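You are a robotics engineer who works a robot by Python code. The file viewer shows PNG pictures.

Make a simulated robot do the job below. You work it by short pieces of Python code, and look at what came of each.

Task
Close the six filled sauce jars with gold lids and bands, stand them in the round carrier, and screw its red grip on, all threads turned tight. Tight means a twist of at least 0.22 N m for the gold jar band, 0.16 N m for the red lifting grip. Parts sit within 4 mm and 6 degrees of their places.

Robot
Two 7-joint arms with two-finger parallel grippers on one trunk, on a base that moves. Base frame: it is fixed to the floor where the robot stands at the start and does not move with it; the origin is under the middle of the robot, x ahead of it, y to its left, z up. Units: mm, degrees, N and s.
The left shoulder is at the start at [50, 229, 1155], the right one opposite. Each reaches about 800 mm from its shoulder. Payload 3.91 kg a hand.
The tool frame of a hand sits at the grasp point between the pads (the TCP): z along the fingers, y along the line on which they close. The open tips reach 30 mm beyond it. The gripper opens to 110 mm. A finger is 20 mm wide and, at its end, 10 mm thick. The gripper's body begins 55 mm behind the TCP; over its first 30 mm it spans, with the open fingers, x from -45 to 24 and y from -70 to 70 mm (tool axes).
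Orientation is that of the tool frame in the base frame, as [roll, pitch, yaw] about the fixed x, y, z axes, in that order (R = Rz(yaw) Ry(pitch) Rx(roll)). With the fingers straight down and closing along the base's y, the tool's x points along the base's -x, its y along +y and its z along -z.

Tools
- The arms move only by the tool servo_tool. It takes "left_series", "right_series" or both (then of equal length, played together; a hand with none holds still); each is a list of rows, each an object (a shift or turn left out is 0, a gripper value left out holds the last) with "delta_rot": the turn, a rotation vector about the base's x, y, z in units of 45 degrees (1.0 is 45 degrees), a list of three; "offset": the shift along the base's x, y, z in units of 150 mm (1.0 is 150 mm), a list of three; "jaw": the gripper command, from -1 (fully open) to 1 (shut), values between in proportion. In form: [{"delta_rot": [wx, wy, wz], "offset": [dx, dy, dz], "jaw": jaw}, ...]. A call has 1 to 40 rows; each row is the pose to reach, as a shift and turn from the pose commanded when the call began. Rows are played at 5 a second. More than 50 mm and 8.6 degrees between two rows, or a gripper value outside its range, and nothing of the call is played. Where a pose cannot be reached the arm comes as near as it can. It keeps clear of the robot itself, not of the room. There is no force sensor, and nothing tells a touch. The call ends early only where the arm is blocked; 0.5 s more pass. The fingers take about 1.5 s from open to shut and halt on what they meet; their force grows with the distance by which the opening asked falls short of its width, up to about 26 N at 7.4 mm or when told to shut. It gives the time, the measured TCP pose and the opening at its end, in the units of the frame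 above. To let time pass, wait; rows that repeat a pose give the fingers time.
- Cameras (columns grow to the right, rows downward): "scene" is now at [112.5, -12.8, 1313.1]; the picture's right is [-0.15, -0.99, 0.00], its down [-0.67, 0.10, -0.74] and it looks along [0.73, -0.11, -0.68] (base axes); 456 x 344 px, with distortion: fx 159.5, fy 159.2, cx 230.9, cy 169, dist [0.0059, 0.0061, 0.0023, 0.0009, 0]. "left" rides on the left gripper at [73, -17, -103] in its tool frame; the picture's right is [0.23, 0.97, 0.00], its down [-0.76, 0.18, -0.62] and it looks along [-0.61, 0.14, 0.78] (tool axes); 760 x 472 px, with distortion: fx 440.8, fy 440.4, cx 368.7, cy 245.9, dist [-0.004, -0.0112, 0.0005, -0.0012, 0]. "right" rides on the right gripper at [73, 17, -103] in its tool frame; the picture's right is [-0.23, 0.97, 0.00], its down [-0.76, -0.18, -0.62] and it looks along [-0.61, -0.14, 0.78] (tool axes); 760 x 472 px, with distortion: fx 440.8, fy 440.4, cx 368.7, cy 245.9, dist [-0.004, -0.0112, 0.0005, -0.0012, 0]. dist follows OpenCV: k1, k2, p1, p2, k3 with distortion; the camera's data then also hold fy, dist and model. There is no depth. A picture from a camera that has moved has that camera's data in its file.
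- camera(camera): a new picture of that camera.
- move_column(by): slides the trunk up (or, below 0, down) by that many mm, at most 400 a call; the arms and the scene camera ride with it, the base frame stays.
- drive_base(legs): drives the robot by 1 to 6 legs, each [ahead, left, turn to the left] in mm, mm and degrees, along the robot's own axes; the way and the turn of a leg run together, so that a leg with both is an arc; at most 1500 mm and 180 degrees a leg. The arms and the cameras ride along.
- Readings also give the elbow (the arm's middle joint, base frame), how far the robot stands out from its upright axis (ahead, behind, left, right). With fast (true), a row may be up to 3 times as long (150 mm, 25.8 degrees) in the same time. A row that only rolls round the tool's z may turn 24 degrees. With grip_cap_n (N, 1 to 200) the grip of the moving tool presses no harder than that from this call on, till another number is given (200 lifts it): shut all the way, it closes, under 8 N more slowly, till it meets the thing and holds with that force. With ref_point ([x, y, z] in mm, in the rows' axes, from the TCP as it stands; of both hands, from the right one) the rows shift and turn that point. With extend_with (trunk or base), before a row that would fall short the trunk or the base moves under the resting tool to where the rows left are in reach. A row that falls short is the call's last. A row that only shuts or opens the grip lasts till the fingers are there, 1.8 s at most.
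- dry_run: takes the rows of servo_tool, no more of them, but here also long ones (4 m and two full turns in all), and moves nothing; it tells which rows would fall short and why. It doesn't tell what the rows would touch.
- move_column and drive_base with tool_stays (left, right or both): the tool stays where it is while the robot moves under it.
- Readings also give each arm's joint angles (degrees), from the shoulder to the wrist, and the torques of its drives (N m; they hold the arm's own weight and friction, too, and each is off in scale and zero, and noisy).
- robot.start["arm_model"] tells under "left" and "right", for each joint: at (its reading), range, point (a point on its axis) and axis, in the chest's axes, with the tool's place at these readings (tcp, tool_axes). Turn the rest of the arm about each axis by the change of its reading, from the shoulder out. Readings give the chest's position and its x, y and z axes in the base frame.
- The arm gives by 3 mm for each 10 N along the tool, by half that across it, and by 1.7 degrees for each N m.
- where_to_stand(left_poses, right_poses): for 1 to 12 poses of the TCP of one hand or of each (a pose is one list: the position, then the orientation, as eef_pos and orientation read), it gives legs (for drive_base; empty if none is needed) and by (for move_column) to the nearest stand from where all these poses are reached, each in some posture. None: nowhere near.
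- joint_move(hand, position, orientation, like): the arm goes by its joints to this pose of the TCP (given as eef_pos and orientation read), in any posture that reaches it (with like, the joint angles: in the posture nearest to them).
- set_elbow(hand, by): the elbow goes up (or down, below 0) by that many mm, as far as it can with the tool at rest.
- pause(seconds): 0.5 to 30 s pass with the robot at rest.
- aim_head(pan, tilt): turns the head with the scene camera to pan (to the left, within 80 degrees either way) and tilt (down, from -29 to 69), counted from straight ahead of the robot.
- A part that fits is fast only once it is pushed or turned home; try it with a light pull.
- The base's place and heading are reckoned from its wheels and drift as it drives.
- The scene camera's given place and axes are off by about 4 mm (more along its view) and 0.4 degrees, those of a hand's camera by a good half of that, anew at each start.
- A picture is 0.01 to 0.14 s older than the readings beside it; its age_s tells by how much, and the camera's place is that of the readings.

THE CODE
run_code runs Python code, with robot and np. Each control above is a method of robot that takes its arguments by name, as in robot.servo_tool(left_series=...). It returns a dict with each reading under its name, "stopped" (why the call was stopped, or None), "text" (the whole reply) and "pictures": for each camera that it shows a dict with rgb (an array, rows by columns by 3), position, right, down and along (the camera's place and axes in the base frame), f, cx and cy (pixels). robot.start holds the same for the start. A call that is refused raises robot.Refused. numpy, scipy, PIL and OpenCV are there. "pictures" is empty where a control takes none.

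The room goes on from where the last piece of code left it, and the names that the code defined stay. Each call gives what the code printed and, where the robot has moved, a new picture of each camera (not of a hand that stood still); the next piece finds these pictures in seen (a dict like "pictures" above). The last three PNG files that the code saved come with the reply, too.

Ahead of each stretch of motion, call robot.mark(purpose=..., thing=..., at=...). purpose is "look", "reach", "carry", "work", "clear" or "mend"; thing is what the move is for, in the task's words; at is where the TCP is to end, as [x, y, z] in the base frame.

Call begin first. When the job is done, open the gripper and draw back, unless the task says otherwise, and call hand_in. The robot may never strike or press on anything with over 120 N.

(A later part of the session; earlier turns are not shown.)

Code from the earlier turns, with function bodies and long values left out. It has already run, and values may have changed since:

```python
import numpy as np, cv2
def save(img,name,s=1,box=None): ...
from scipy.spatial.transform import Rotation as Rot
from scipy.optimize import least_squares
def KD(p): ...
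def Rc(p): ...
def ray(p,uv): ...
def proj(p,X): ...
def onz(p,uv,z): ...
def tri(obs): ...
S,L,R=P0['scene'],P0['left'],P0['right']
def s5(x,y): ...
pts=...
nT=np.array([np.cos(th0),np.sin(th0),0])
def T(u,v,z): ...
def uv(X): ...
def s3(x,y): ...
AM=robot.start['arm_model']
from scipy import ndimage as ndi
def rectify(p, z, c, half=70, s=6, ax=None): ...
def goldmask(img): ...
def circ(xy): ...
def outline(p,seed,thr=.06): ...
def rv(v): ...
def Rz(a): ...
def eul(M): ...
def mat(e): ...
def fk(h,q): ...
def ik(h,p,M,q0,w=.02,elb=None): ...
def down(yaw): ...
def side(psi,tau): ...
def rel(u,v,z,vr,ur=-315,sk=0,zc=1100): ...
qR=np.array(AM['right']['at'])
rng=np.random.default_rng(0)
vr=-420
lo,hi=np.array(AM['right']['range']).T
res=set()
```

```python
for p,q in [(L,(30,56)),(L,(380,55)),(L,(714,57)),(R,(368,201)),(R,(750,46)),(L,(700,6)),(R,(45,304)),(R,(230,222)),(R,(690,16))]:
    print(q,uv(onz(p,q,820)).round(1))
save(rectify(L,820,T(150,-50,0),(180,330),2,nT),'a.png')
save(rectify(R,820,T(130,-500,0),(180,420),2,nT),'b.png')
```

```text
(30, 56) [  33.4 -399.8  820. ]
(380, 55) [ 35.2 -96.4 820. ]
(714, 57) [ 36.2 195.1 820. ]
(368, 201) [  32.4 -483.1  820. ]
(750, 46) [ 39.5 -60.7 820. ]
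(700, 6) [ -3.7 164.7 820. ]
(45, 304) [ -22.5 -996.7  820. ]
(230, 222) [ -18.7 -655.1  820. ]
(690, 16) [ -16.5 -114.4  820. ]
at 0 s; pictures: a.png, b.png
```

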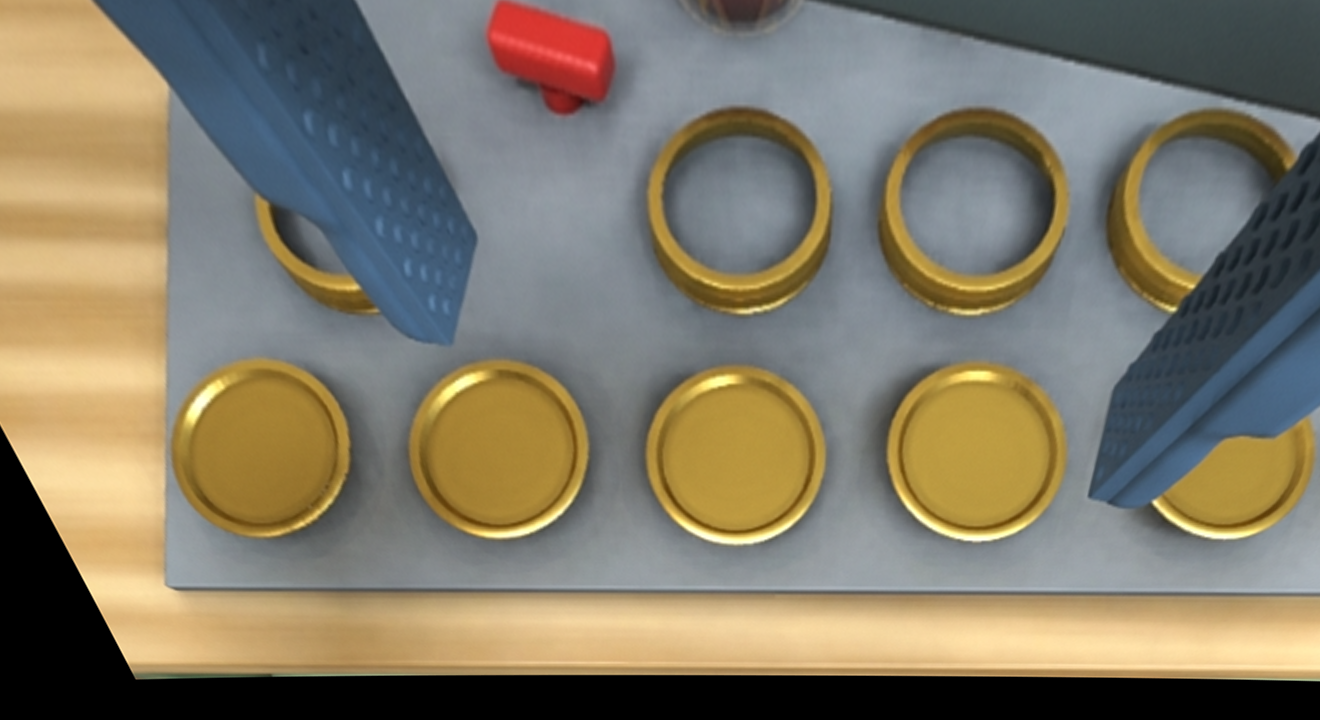

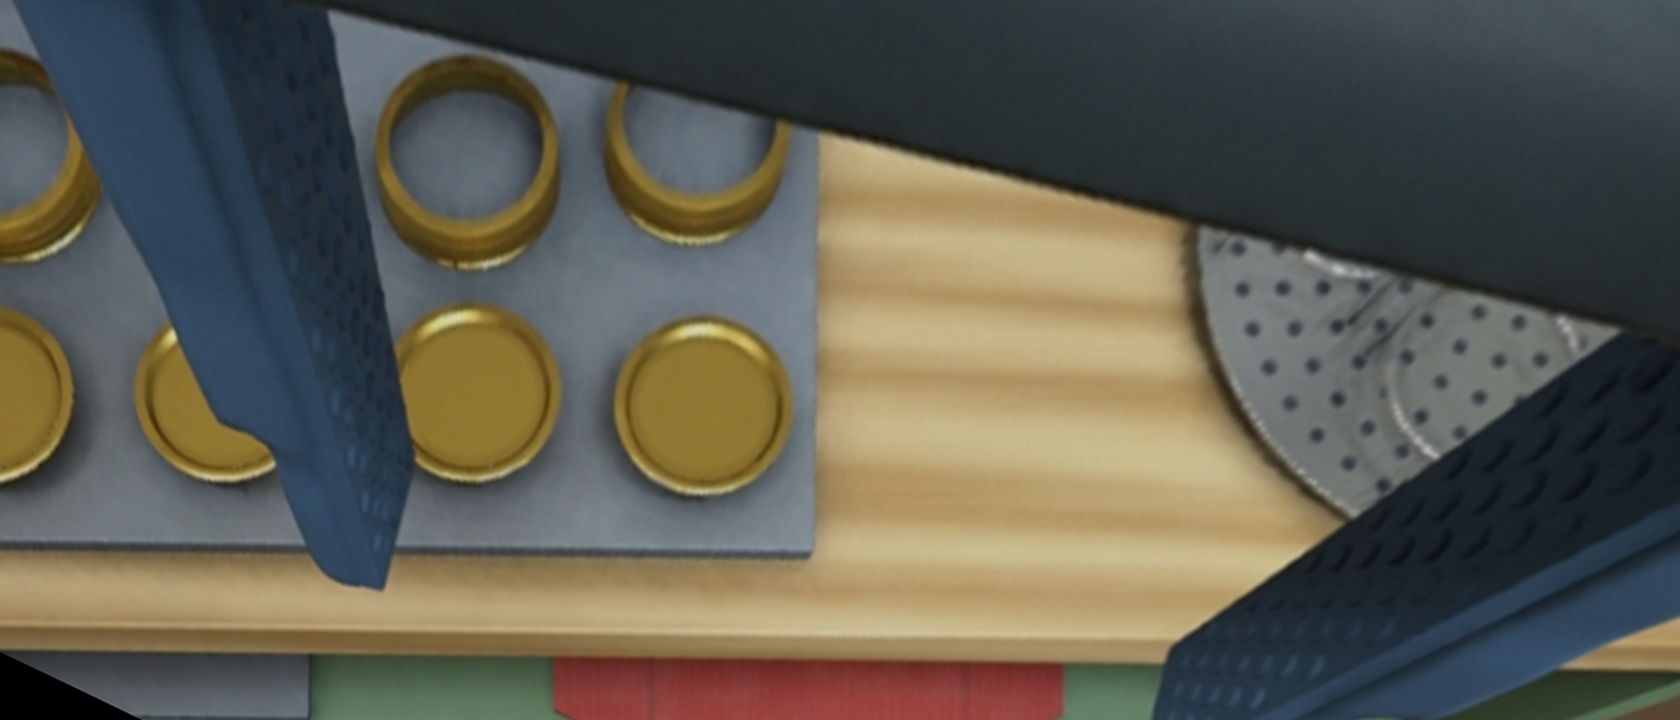

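```python
st=dict(robot.start); PICS=[]
def upd(r):
    global st
    st={**st,**r}
    if r.get('stopped'): print('STOPPED',r['stopped'])
    return r
def show(keys=('left_eef_pos','left_orientation','left_opening','left_joint angles','left_joint torques','left_elbow','right_eef_pos','right_orientation','right_opening','right_joint angles','right_joint torques','right_elbow','robot x, y, heading','chest position','clock')):
    for k in keys: print(k,st[k])
def leg_to(P,head):
    x,y,h=st['robot x, y, heading']; d=Rz(-h)@np.array([P[0]-x,P[1]-y,0]); t=np.radians(head-h)
    V=np.eye(2) if abs(t)<1e-4 else np.array([[np.sin(t),-(1-np.cos(t))],[1-np.cos(t),np.sin(t)]])/t
    a=np.linalg.solve(V,d[:2]); return [float(a[0]),float(a[1]),float(head-h)]
lg=leg_to(T(-320,-430,0),13.1); print(lg,T(-320,-430,0))
robot.mark(purpose='reach',thing='first sauce jar',at=list(T(250,-438,950)))
r=upd(robot.drive_base(legs=[lg])); print(r['text'])
r=upd(robot.move_column(by=-65)); show()
```

```text
[187.2183947211364, -412.07654280901033, 13.2] [ 231.95 -386.78    0.  ]
clock: 4.3
left_eef_pos: [694.5, -285.2, 1116.4]
left_orientation: [-180.0, 0.0, -166.6]
left_opening: 110.1
left_joint angles: [107.4, 11.2, -86.6, 77.6, -74.6, 100.1, -111.7]
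left_joint torques: [13.87, 2.27, 7.24, 1.25, 0.11, -0.16, -0.06]
left_elbow: [511.3, -59.3, 1248.9]
right_eef_pos: [669.6, -609.0, 1177.6]
right_orientation: [179.9, 0.0, -166.7]
right_opening: 109.9
right_joint angles: [-17.0, 126.8, 38.0, 107.6, -51.7, 93.3, -143.5]
right_joint torques: [8.34, 7.01, 4.32, -3.3, 0.0, 0.03, -0.01]
right_elbow: [463.9, -828.6, 1337.0]
trunk travel left (down, up): [-375.0, 128.0]
robot x, y, heading: [238.5, -398.2, 13.3]
stands out: [515.0, 295.0, 330.0, 544.0]
chest position: [236.7, -397.4, 1155.0]
chest axes: [[0.973, 0.2307, -0.0002], [-0.2307, 0.973, -0.0003], [0.0001, 0.0003, 1.0]]
head pan, tilt: [-8.7, 42.5]
left_eef_pos [694.5, -287.0, 1050.7]
left_orientation [-180.0, 0.0, -166.7]
left_opening 110.1
left_joint angles [107.2, 11.2, -86.5, 77.7, -74.7, 100.0, -111.7]
left_joint torques [13.3, 2.53, 6.91, 0.96, 0.03, -0.24, -0.02]
left_elbow [511.4, -56.3, 1185.1]
right_eef_pos [670.0, -608.9, 1113.8]
right_orientation [179.9, 0.1, -166.7]
right_opening 109.9
right_joint angles [-17.0, 126.8, 37.9, 107.7, -51.7, 93.2, -143.4]
right_joint torques [7.59, 6.39, 4.1, -3.17, -0.08, -0.06, 0.01]
right_elbow [466.3, -828.6, 1272.6]
robot x, y, heading [238.6, -398.4, 13.3]
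chest position [237.5, -399.2, 1091.7]
clock 5.7
at 6 s; pictures: scene, right, left
```

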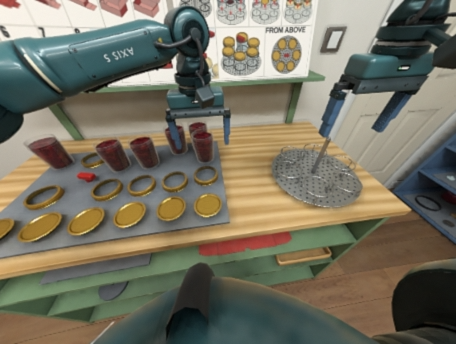

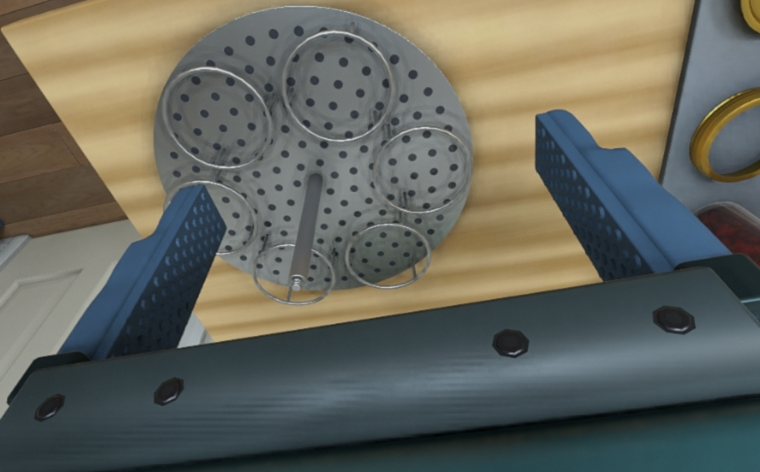

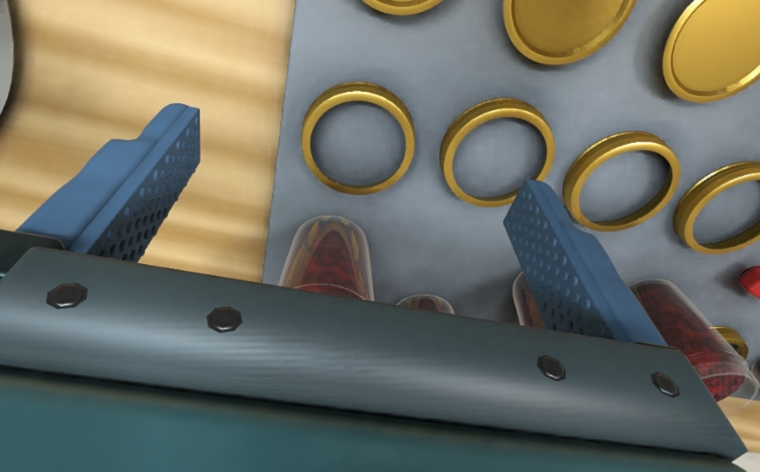

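```python
P1=dict(seen); S1,L1,R1=P1['scene'],P1['left'],P1['right']
save(L1['rgb'],'a.png',3,(260,0,760,420))
save(R1['rgb'],'b.png',4,(140,0,490,320))
save(S1['rgb'],'c.png',7,(20,100,240,250))
print(uv(L1['position']),uv(R1['position']))
```

```text
[  80.67 -457.12 1154.3 ] [ -19.49 -730.86 1215.8 ]
at 6 s; pictures: a.png, b.png, c.png
```

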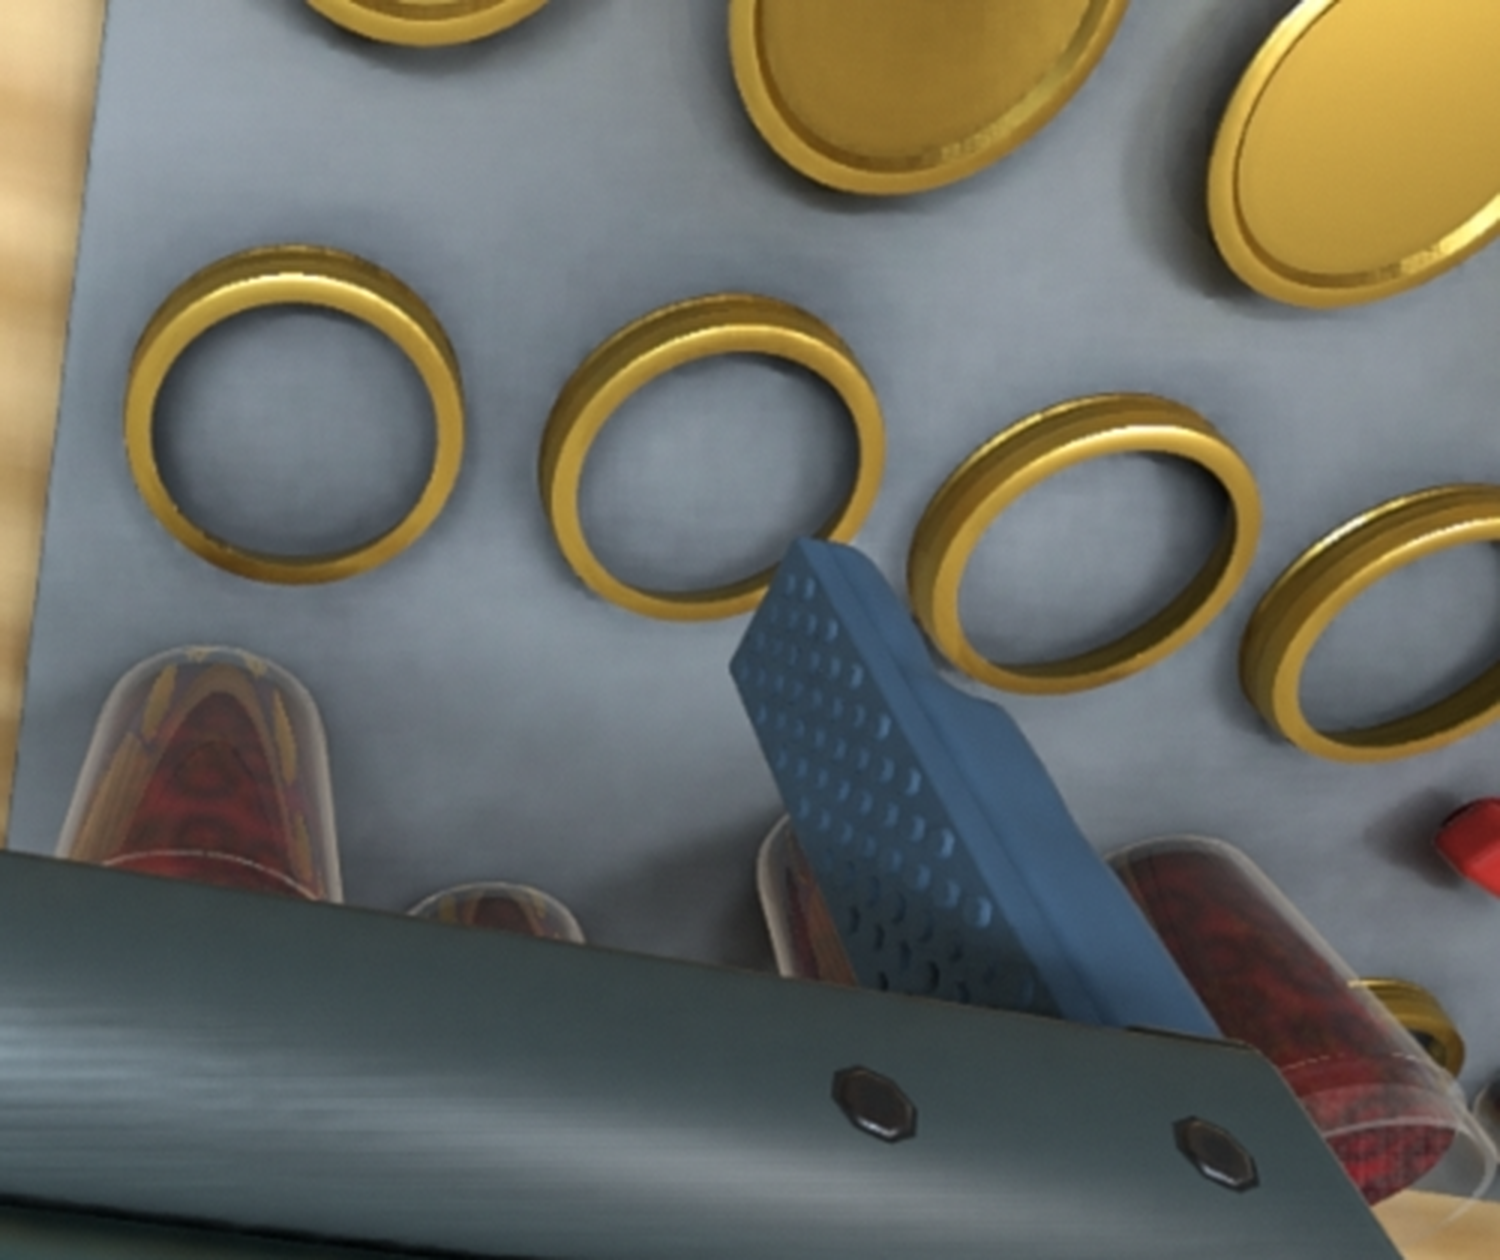

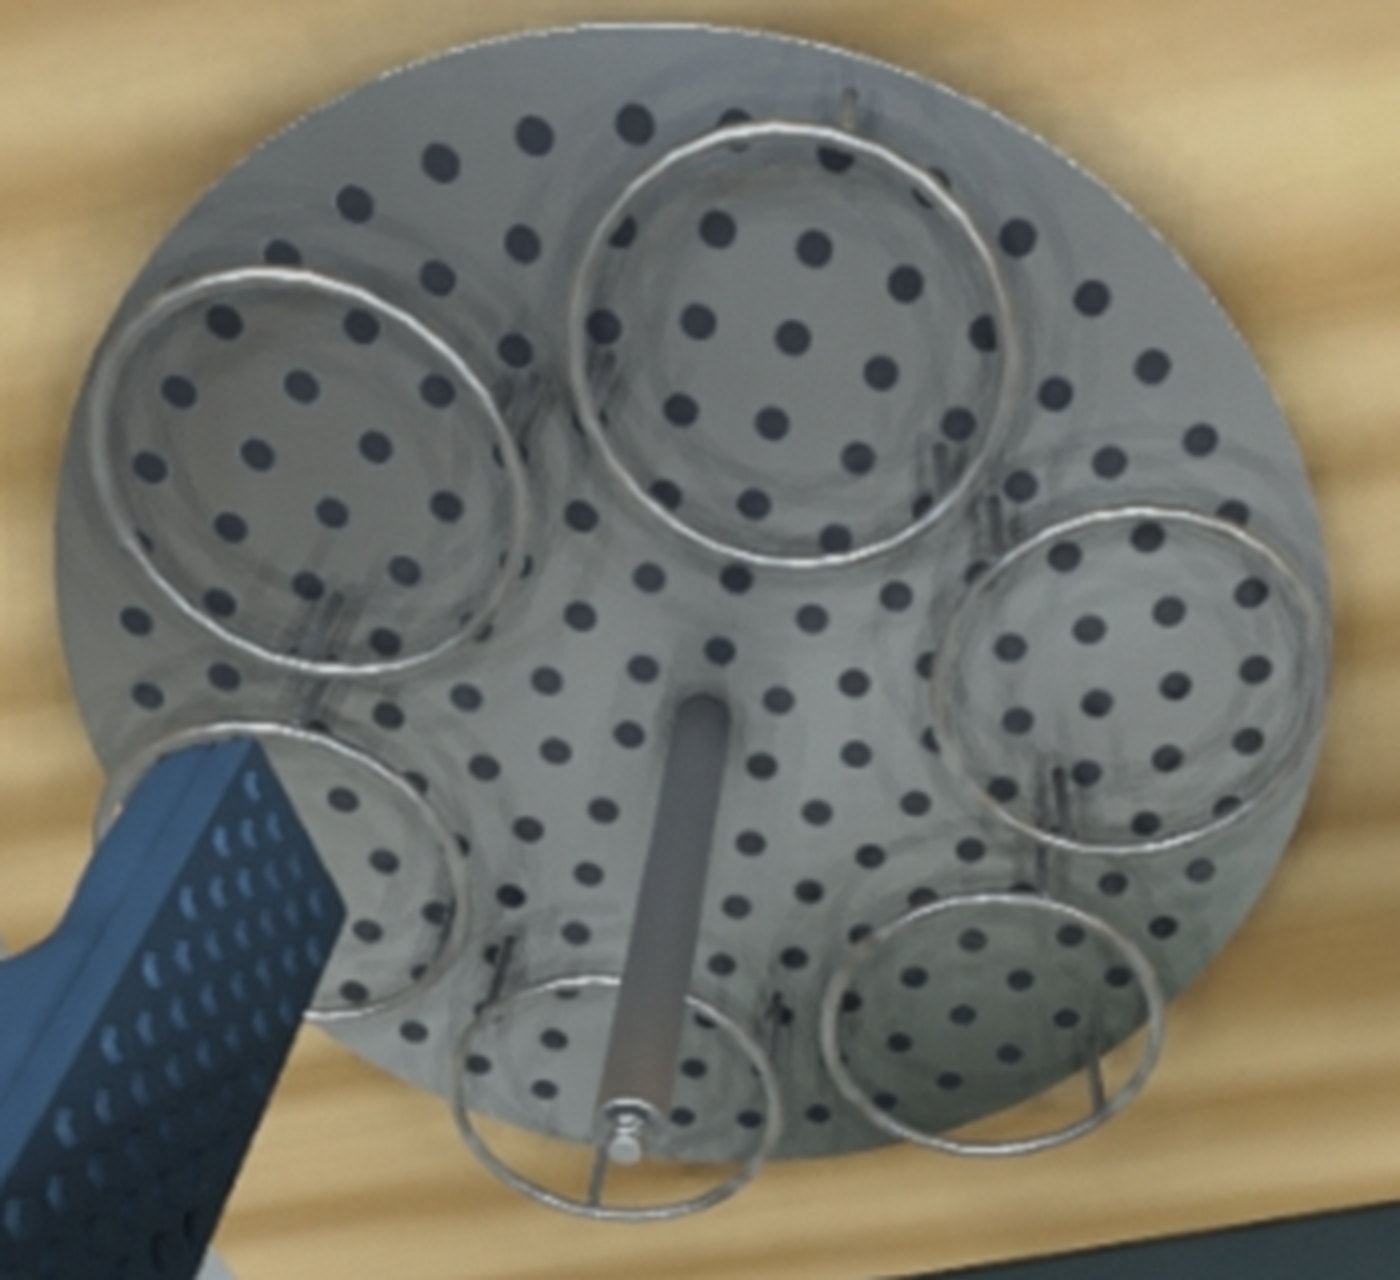

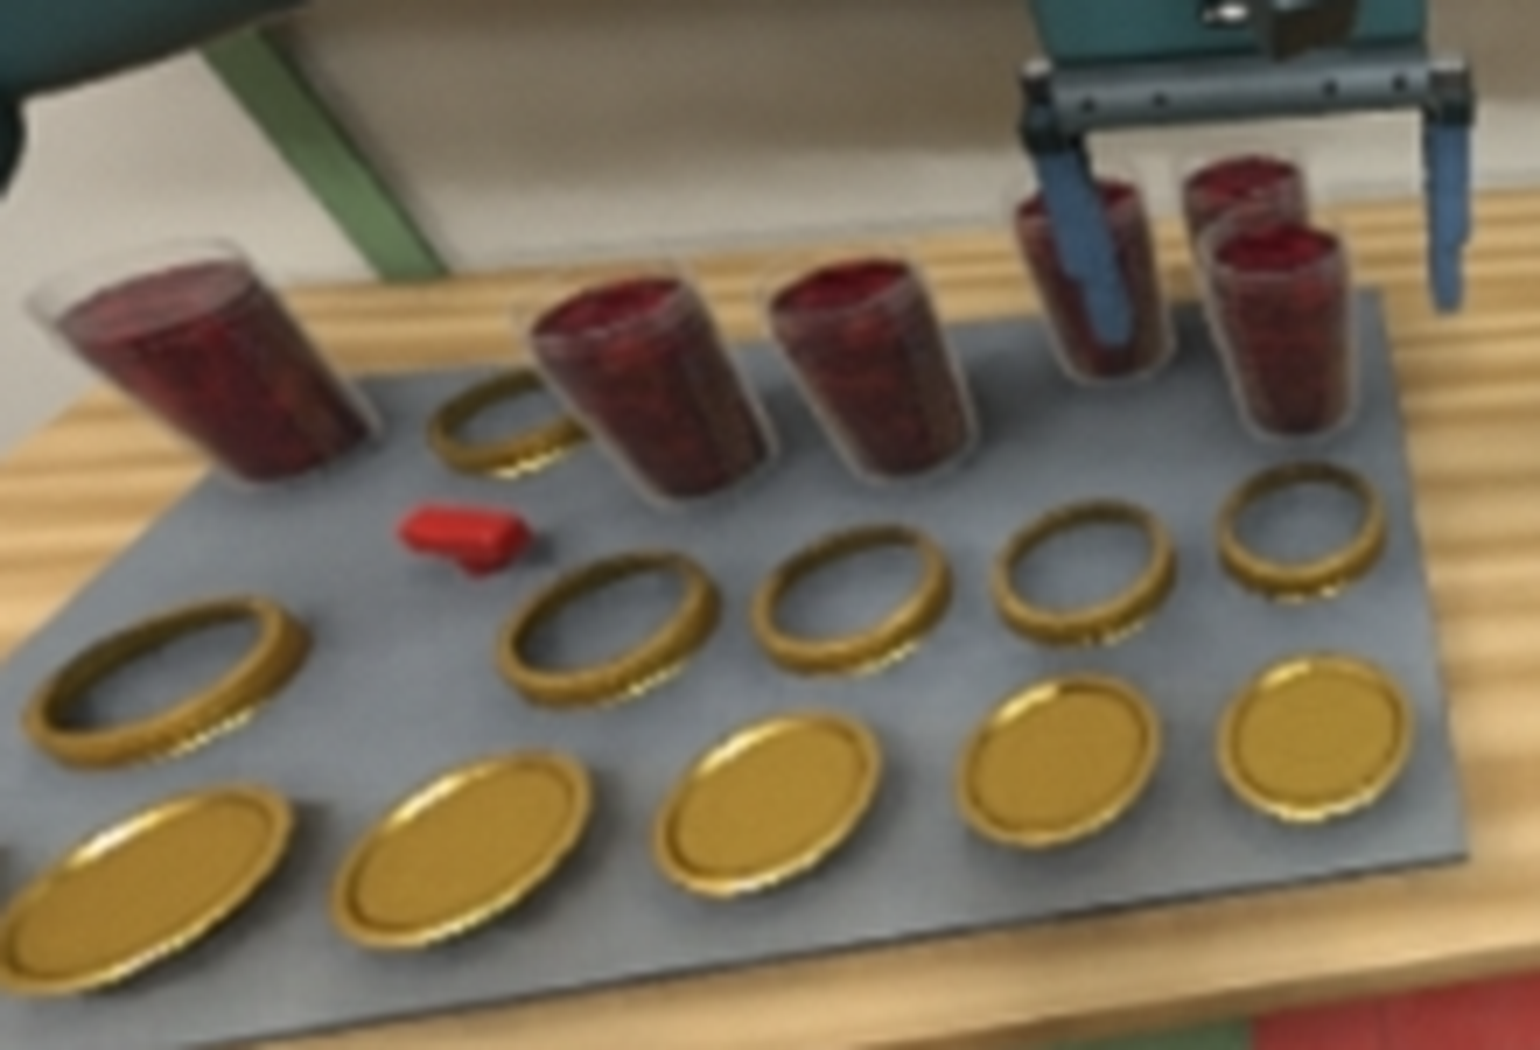

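```python
ANG=np.linspace(0,2*np.pi,180,endpoint=False)
def cpts(c,r,z,n=None):
    a=ANG if n is None else np.linspace(0,2*np.pi,n,endpoint=False)
    return np.c_[c[0]+r*np.cos(a),c[1]+r*np.sin(a),np.full(len(a),z)]
def resample(poly,step=2.):
    P=np.vstack([poly,poly[:1]]); s=np.r_[0,np.cumsum(np.linalg.norm(np.diff(P,axis=0),axis=1))]
    t=np.arange(0,s[-1],step); Q=np.c_[np.interp(t,s,P[:,0]),np.interp(t,s,P[:,1])]
    d=np.roll(Q,-2,0)-np.roll(Q,2,0); N=np.c_[d[:,1],-d[:,0]]; N/=np.linalg.norm(N,axis=1)[:,None]+1e-9
    if np.mean(((Q-Q.mean(0))*N).sum(1))<0: N=-N
    return Q,N
def sil(p,c,prof,inner=False):
    polys=[proj(p,cpts(c,r,c[2]+z)).astype('f4') for r,z in prof]
    if not inner: return cv2.convexHull(np.vstack(polys))[:,0].astype(float)
    H=cv2.convexHull(polys[0])
    for q in polys[1:]: H=cv2.intersectConvexConvex(H,cv2.convexHull(q))[1]
    return H[:,0].astype(float)
def samp(F,X): return ndi.map_coordinates(F,[X[...,1],X[...,0]],order=1,mode='nearest')
def Fgold(p):
    f=p['rgb'].astype(float); return ndi.gaussian_filter(f[...,0]-f[...,2],.5)
def selfmask(p):
    f=ndi.gaussian_filter(p['rgb'].astype(float),(1,1,0))
    return ndi.binary_dilation((f[...,2]>1.45*f[...,0])&(f[...,2]>25),iterations=3)
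def edges(p,F,Q,N,sign,w=4,gmin=6,mask=None):
    t=np.arange(-w,w+.01,.25); X=Q[:,None]+N[:,None]*t[None,:,None]
    g=sign*ndi.gaussian_filter1d(samp(F,X),3,axis=1,order=1,mode='nearest')*4
    k=g.argmax(1); i=np.arange(len(Q)); kk=np.clip(k,1,len(t)-2)
    a,b,c_=g[i,kk-1],g[i,kk],g[i,kk+1]; off=np.clip((a-c_)/(2*(a-2*b+c_)-1e-9),-1,1)
    E=Q+N*(t[kk]+.25*off)[:,None]; H,W=F.shape
    ok=(k>0)&(k<len(t)-1)&(b>gmin)&(E[:,0]>3)&(E[:,0]<W-4)&(E[:,1]>3)&(E[:,1]<H-4)
    if mask is not None: ok&=samp(mask.astype(float),E)<.2
    return E[ok]
def sres(pos,D,c,prof,inner=False):
    out=[]
    for r,z in prof:
        X=pos+D*((c[2]+z-pos[2])/D[:,2])[:,None]; out.append(np.hypot(X[:,0]-c[0],X[:,1]-c[1])-r)
    return np.max(out,0) if inner else np.min(out,0)
def dense(prof,n=6):
    P=np.array(prof,float); return np.vstack([np.linspace(P[i],P[i+1],n,endpoint=False) for i in range(len(P)-1)]+[P[-1:]]) if len(P)>1 else P
def bandprof(s): return dense([(s[0],1),(s[1],s[2]-1.5)]),[(s[3],s[2]),(s[4],0)]
shape=np.array([45.5,45,17,38,43.]); lidr=44.
bands0=[T(215,103,820),T(208,-90,820),T(208,-203,820),T(208,-315,820),T(208,-426,820)]
lids0=[T(97,v,835) for v in (140,26,-88,-204,-316,-428)]
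views={'L':L,'R':R,'L1':L1,'R1':R1}
for k,p in views.items():
    F=Fgold(p); m=selfmask(p); img=cv2.resize(p['rgb'],None,fx=2,fy=2,interpolation=cv2.INTER_CUBIC)
    for c in bands0:
        for prof,inn in zip(bandprof(shape),(0,1)):
            try: cv2.polylines(img,[np.int32((sil(p,c,prof,inn)+.25)*2*16)],True,(255,0,0),1,cv2.LINE_AA,4)
            except Exception: pass
    for c in lids0: cv2.polylines(img,[np.int32((sil(p,c,[(lidr,0)])+.25)*2*16)],True,(0,255,0),1,cv2.LINE_AA,4)
    if k!='R1': save(img,k+'.png')
```

```text
at 6 s; pictures: L.png, R.png, L1.png
```

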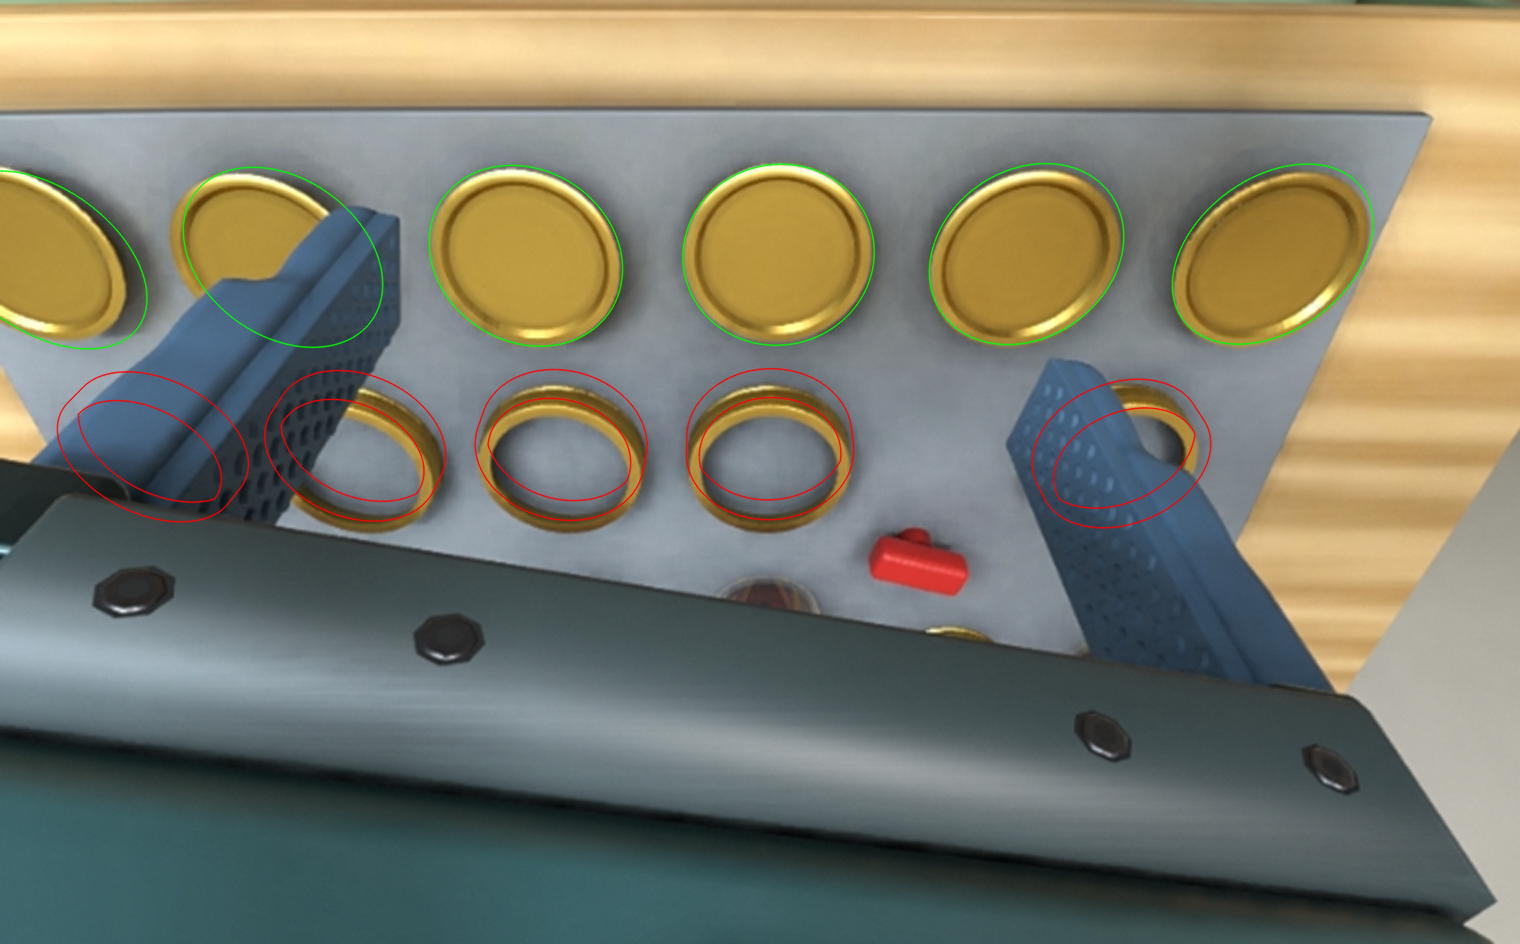

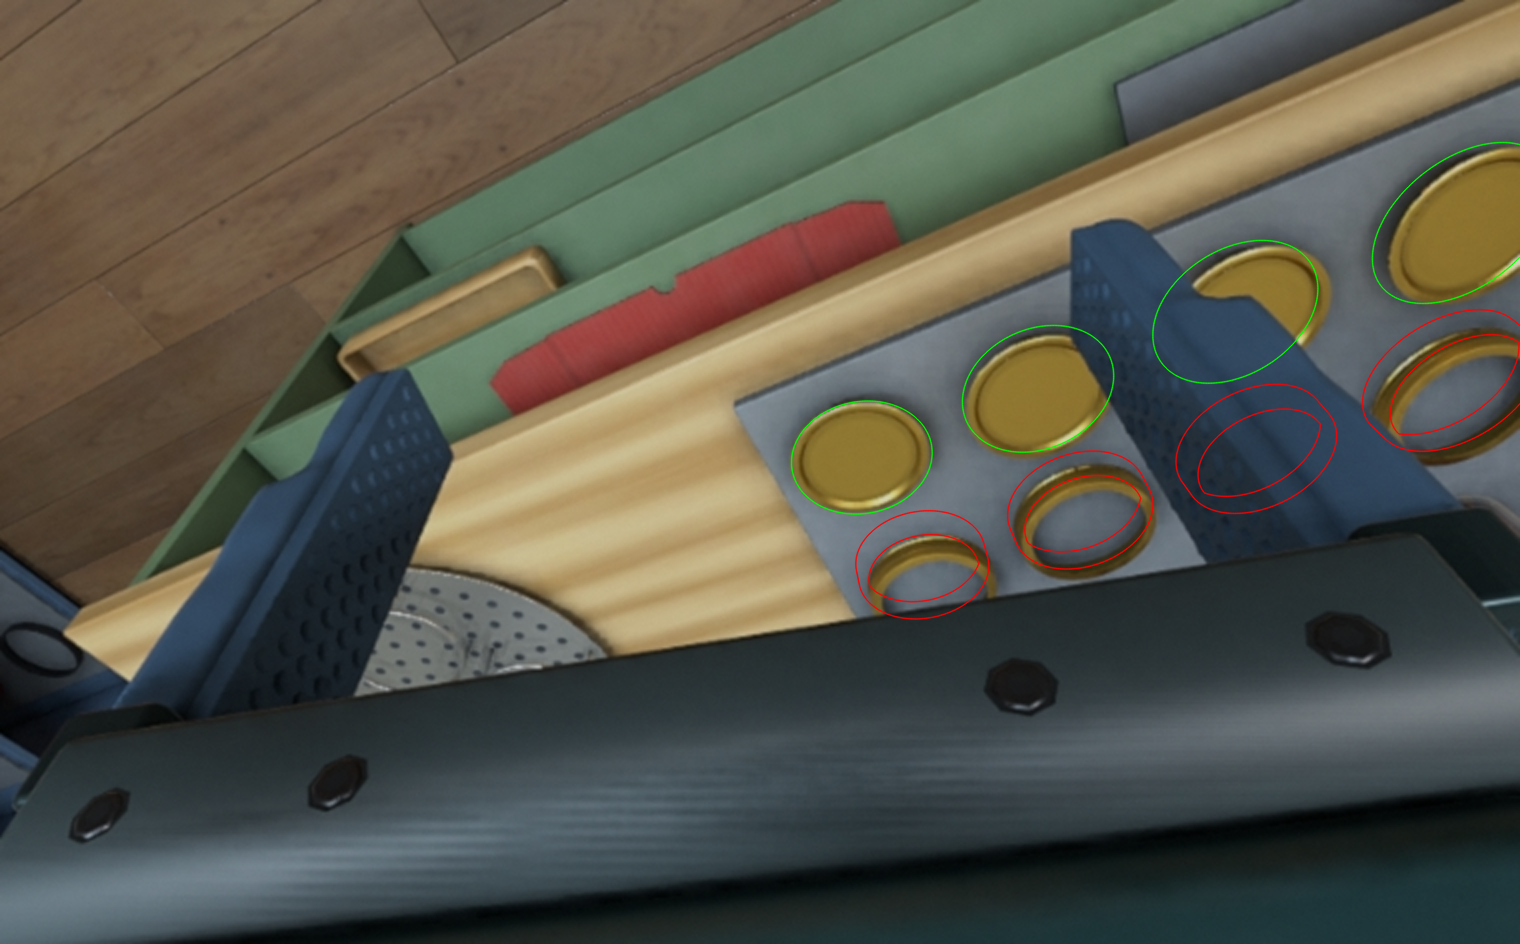

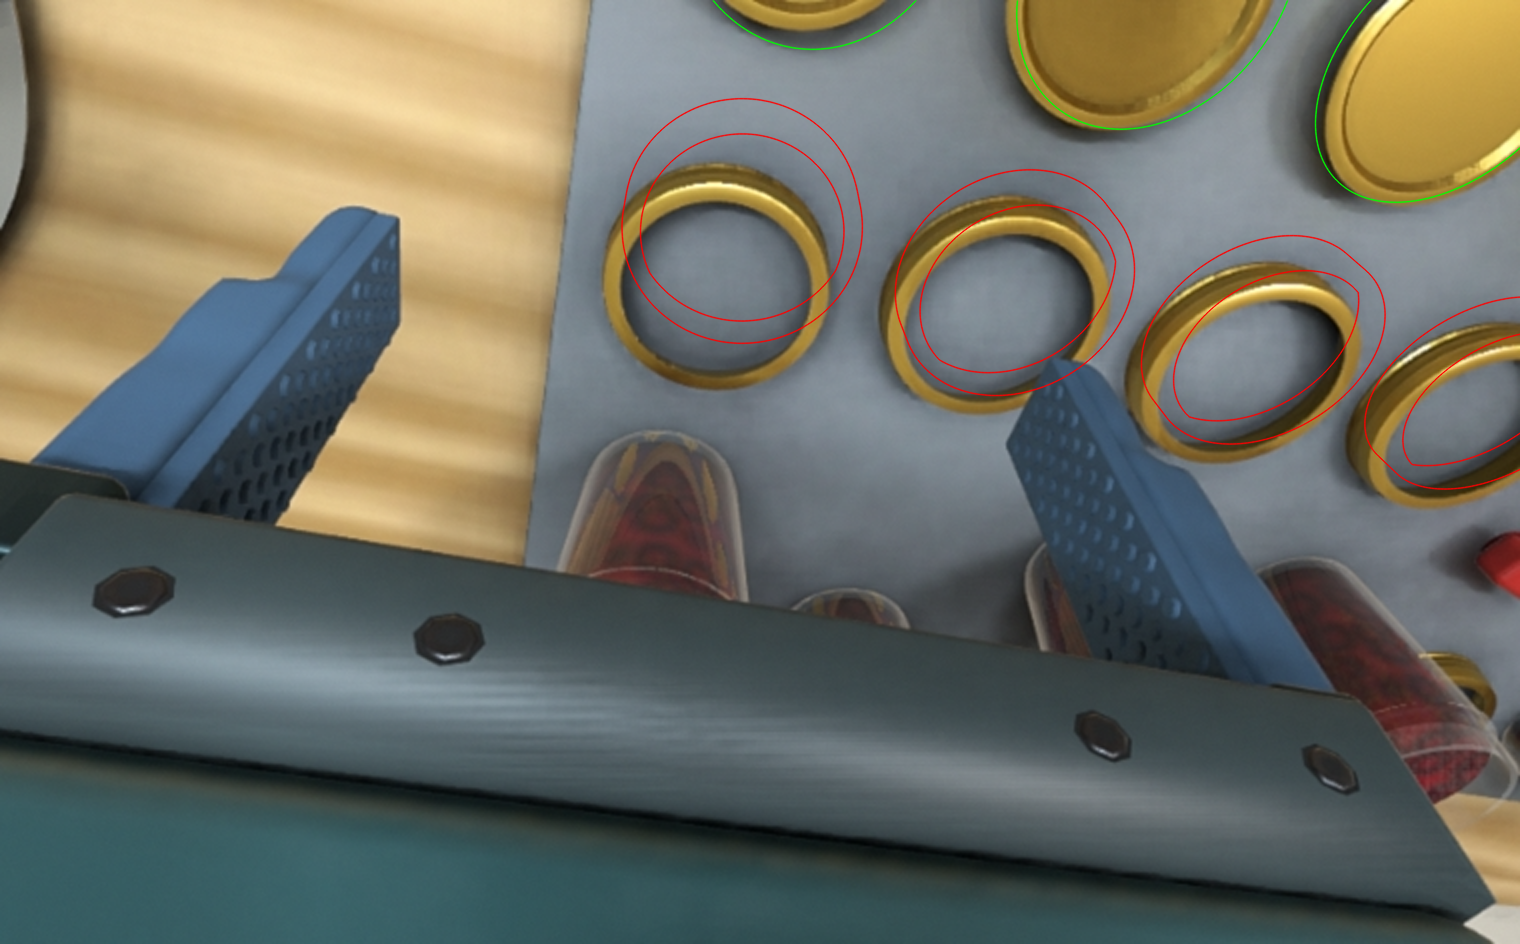

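```python
obs_def=[('L','b',1,(384,229)),('L','b',2,(281,229)),('R','b',3,(543,261)),('R','b',4,(466,294)),('L1','b',4,(358,138)),('L1','b',3,(497,152)),('L1','b',2,(622,181)),('L1','b',1,(732,207)),
 ('L','l',1,(512,128)),('L','l',2,(389,126)),('L','l',3,(263,127)),('L','l',0,(636,128)),('R','l',5,(430,227)),('R','l',4,(519,197)),('L','l',5,(14,126)),('L','l',4,(130,126)),('R','l',2,(737,111)),('R','l',3,(626,155))]
def findedges(p,c,profs,F=None,m=None,ws=(10,6,3,3),free=(1,1,1),gmin=5):
    F=Fgold(p) if F is None else F; m=selfmask(p) if m is None else m; c=np.array(c,float); fr=np.array(free,bool)
    for w in ws:
        Ds=[]
        for prof,inn in profs:
            Q,N=resample(sil(p,c,prof,inn)); E=edges(p,F,Q,N,1 if inn else -1,w,gmin,m); Ds.append(ray(p,E))
        def f(x):
            cc=c.copy(); cc[fr]=x; return np.concatenate([sres(p['position'],D,cc,prof,inn) for D,(prof,inn) in zip(Ds,profs)])
        r=least_squares(f,c[fr],loss='cauchy',f_scale=.15*w); c[fr]=r.x
    return c,Ds,r.fun
OB=[]
for k,t,i,px in obs_def:
    p=views[k]
    profs=list(zip(bandprof(shape),(0,1))) if t=='b' else [([(44.,0)],0)]
    c=onz(p,px,830 if t=='b' else 835); c[2]=822 if t=='b' else 835
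    c,Ds,res=findedges(p,c,profs); OB.append((k,t,i,Ds)); print(k,t,i,uv(c),len(res),np.median(np.abs(res)).round(2))
def unpack(x): return x[:5],x[5],x[6],x[7],x[8:11],x[11:21].reshape(5,2),x[21:].reshape(6,2)
def f(x):
    s,lr,zb,zl,od,B,Ls=unpack(x); out=[]
    for k,t,i,Ds in OB:
        pos=views[k]['position']; M=np.eye(3)
        if k.endswith('1'): M=Rz(od[2]); c0=np.array([238,-398,0]); pos=M@(pos-c0)+c0+[od[0],od[1],0]
        if t=='b':
            for D,prof,inn in zip(Ds,bandprof(s),(0,1)): out.append(sres(pos,D@M.T,[*B[i],zb],prof,inn))
        else: out.append(sres(pos,Ds[0]@M.T,[*Ls[i],zl],[(lr,0)]))
    out.append(.001*(x-x0)); return np.concatenate(out)
x0=np.r_[shape,44,812,825,0,0,0,np.array(bands0)[:,:2].ravel(),np.array(lids0)[:,:2].ravel()]
r=least_squares(f,x0,loss='cauchy',f_scale=.5); print(*unpack(r.x),sep='\n'); print(np.median(np.abs(r.fun)))
```

```text
L b 1 [224.41 -89.84 812.16] 215 0.25
L b 2 [ 223.2  -205.89  813.21] 216 0.35
R b 3 [ 229.47 -313.54  811.48] 173 0.31
R b 4 [ 240.73 -428.11  813.05] 99 0.39
L1 b 4 [ 234.87 -430.31  815.05] 321 0.28
L1 b 3 [ 221.53 -316.14  814.77] 283 0.27
L1 b 2 [ 221.78 -201.1   816.  ] 290 0.51
L1 b 1 [219.33 -91.77 821.62] 189 0.55
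L l 1 [102.85  28.73 826.04] 144 0.07
L l 2 [100.06 -87.95 826.03] 144 0.08
L l 3 [ 101.58 -206.58  826.59] 144 0.09
L l 0 [103.39 146.11 825.81] 145 0.11
R l 5 [ 104.03 -430.68  824.61] 98 0.2
R l 4 [ 109.16 -315.92  826.65] 84 0.09
L l 5 [ 103.53 -452.85  814.25] 82 0.42
L l 4 [ 101.97 -327.28  828.63] 68 0.08
R l 2 [109.52 -74.84 825.1 ] 85 0.15
R l 3 [ 110.85 -193.34  824.69] 59 0.13
[44.35 43.42 18.51 36.73 44.93]
41.665963492297614
823.7555251893509
847.1692552305326
[-1.89  1.35  0.41]
[[ 628.86  255.7 ]
 [ 673.27   67.37]
 [ 699.17  -41.92]
 [ 725.5  -150.97]
 [ 764.32 -255.33]]
[[ 504.21  256.28]
 [ 529.5   148.26]
 [ 554.15   40.93]
 [ 580.49  -68.63]
 [ 608.42 -181.28]
 [ 627.78 -288.71]]
0.20166986661666542
at 6 s; pictures: none, as the robot has not moved
```

```python
def px(x,y,s,box): return np.array([box[0]+(x+.5)/s-.5,box[1]+(y+.5)/s-.5])
zm=823
b=(260,0)
Fp=[px(x,y,3,b) for x,y in [(58,855),(75,790),(100,715),(135,668),(205,645),(275,662),(315,700),(333,790),(342,890)]]
D=ray(L1,Fp)
r=least_squares(lambda x:sres(L1['position'],D,[x[0],x[1],zm],dense([(x[2],2),(x[2]+x[3],100)],20)),[*T(360,-438,0)[:2],38,0]); print(uv([*r.x[:2],0]),r.x[2:],r.fun)
Bp=[px(x,y,3,b) for x,y in [(1108,860),(1140,842),(1190,835),(1235,848),(1330,950),(1420,1050),(1485,1130)]]
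D=ray(L1,Bp)
r=least_squares(lambda x:sres(L1['position'],D,[x[0],x[1],zm],dense([(x[2],2),(x[2],110)],20)),[*T(360,-85,0)[:2],38]); print(uv([*r.x[:2],0]),r.x[2:],r.fun)
b=(20,100)
for nm,bot,top in [('F',(1297,405),(1275,228)),('C',(908,440),(835,275)),('B',(700,462),(598,293)),('A',(295,445),(140,285)),('D',(1120,350),(1070,183)),('E',(1255,330),(1240,165))]:
    B=tri([(S1,px(*bot,7,b)),(S,s5(*pts['jar'+nm]))]); B=onz(S1,px(*bot,7,b),zm)
    zs=np.arange(880,1000); e=[np.linalg.norm(proj(S1,[B[0],B[1],z])-px(*top,7,b)) for z in zs]; print(nm,uv(B).round(),zs[np.argmin(e)],round(min(e),1))
for nm,q in [('band4',(1302,535)),('band3',(1085,575)),('band2',(853,602)),('band1',(610,632))]: print(nm,uv(onz(S1,px(*q,7,b),833)))
for nm,q in [('lid5',(1315,737)),('lid4',(1060,760)),('lid3',(767,803)),('lid2',(462,848))]: print(nm,uv(onz(S1,px(*q,7,b),846)))
for c in unpack(x0)[5][:0]: pass
save(L1['rgb'],'a.png',8,(600,260,760,420))
save(R1['rgb'],'b.png',8,(660,60,760,270))
```

```text
[ 344.98 -432.93    0.  ] [36.48  5.23] [-0.4   0.44  0.07 -0.34  0.29  0.13 -0.38  0.07  0.11]
[353.91 -89.59   0.  ] [43.84] [-1.39  1.69  0.97 -2.23 -1.66  0.94  1.68]
F [ 346. -427.  823.] 945 0.4
C [ 348. -198.  823.] 936 0.2
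B [346. -84. 823.] 936 0.6
A [399. 152. 823.] 931 0.2
D [ 422. -315.  823.] 943 0.8
E [ 432. -402.  823.] 941 1.7
band4 [ 221.39 -426.79  833.  ]
band3 [ 209.45 -316.76  833.  ]
band2 [ 208.61 -205.16  833.  ]
band1 [206.83 -94.99 833.  ]
lid5 [  83.76 -428.76  846.  ]
lid4 [  88.8  -322.01  846.  ]
lid3 [  86.52 -206.75  846.  ]
lid2 [ 84.72 -95.65 846.  ]
at 6 s; pictures: a.png, b.png
```

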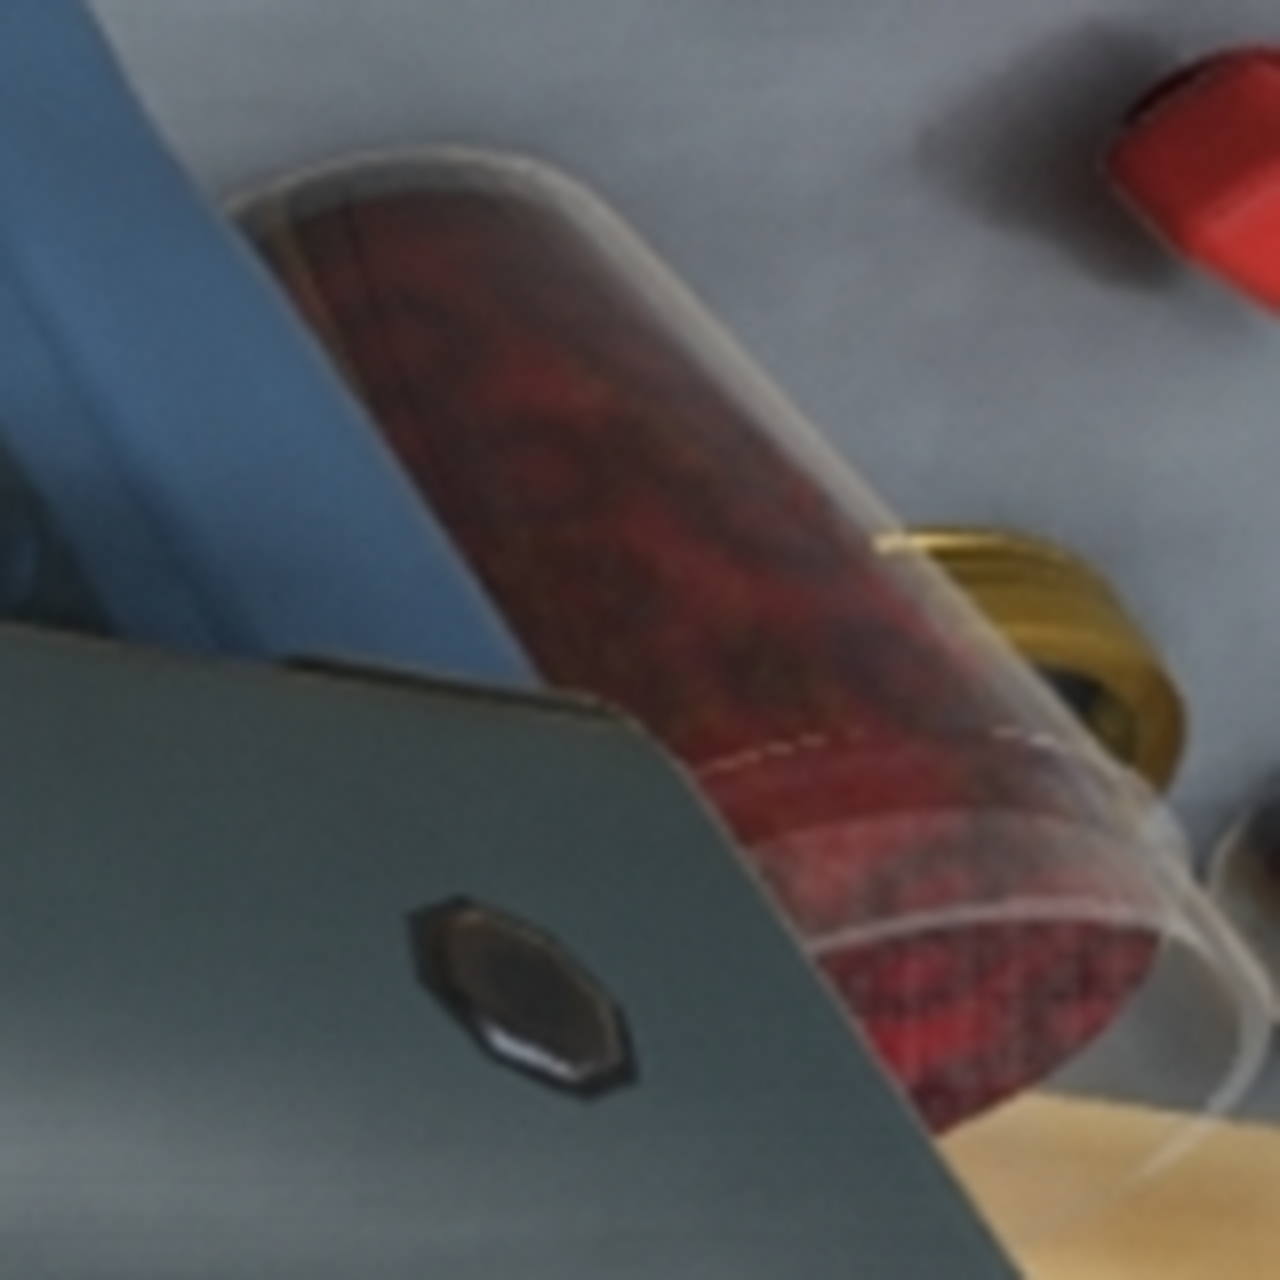

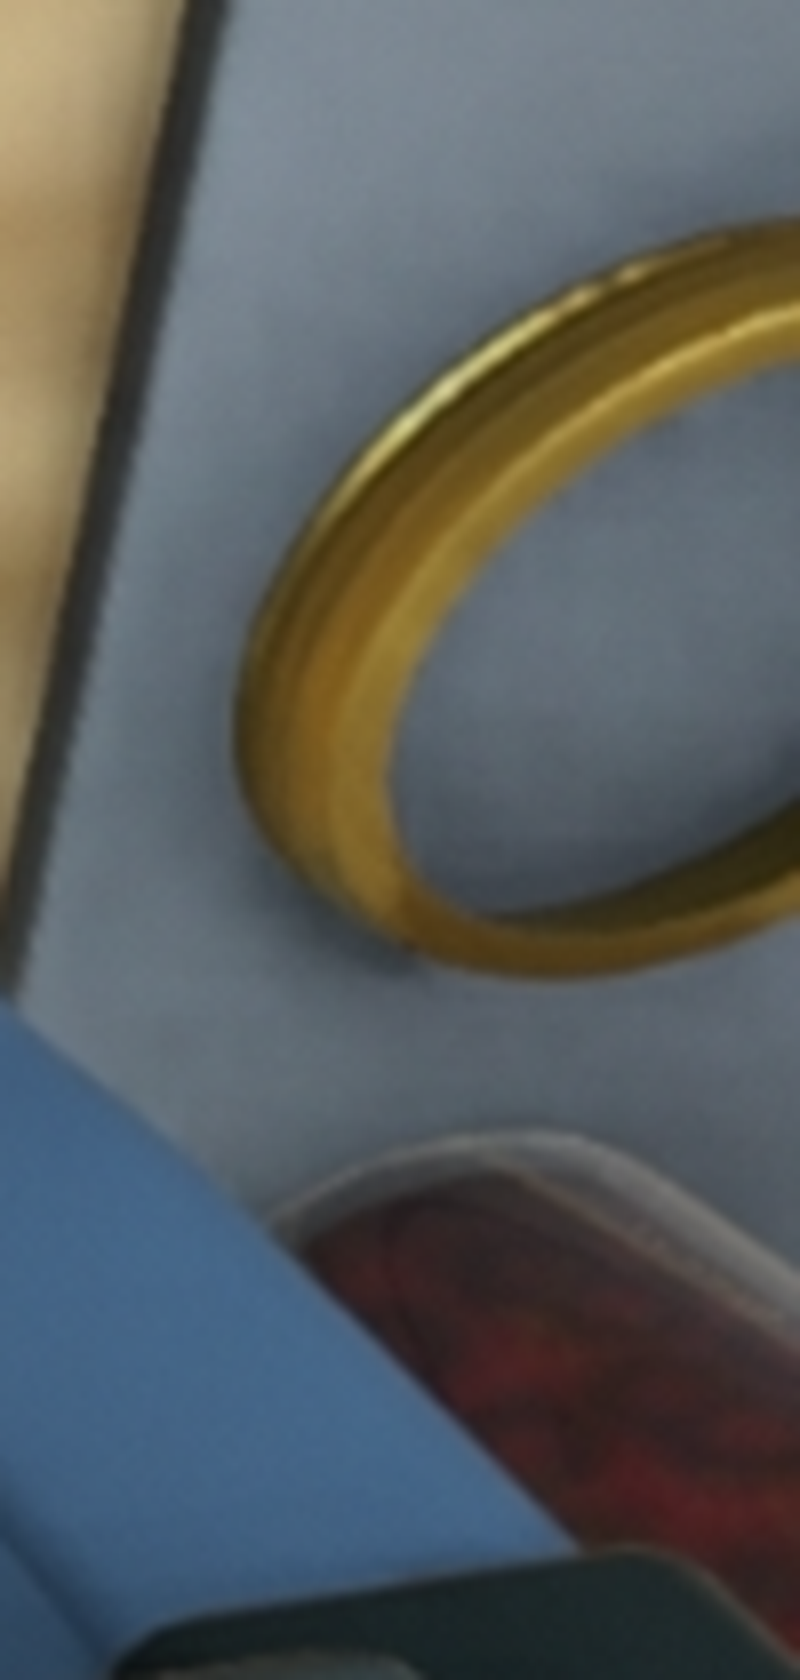

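```python
def gam(img,g=.6): return (255*(img/255.)**g).astype('u1')
save(gam(R['rgb']),'a.png',10,(660,50,760,170))
save(gam(L['rgb']),'b.png',10,(0,70,110,190))
ims=[robot.camera(camera='scene')['pictures']['scene']['rgb'].astype(float) for i in range(6)]
Sm=np.mean(ims,0).astype('u1')
save(gam(Sm),'c.png',12,(0,190,130,260))
```

```text
at 6 s; pictures: a.png, b.png, c.png
```

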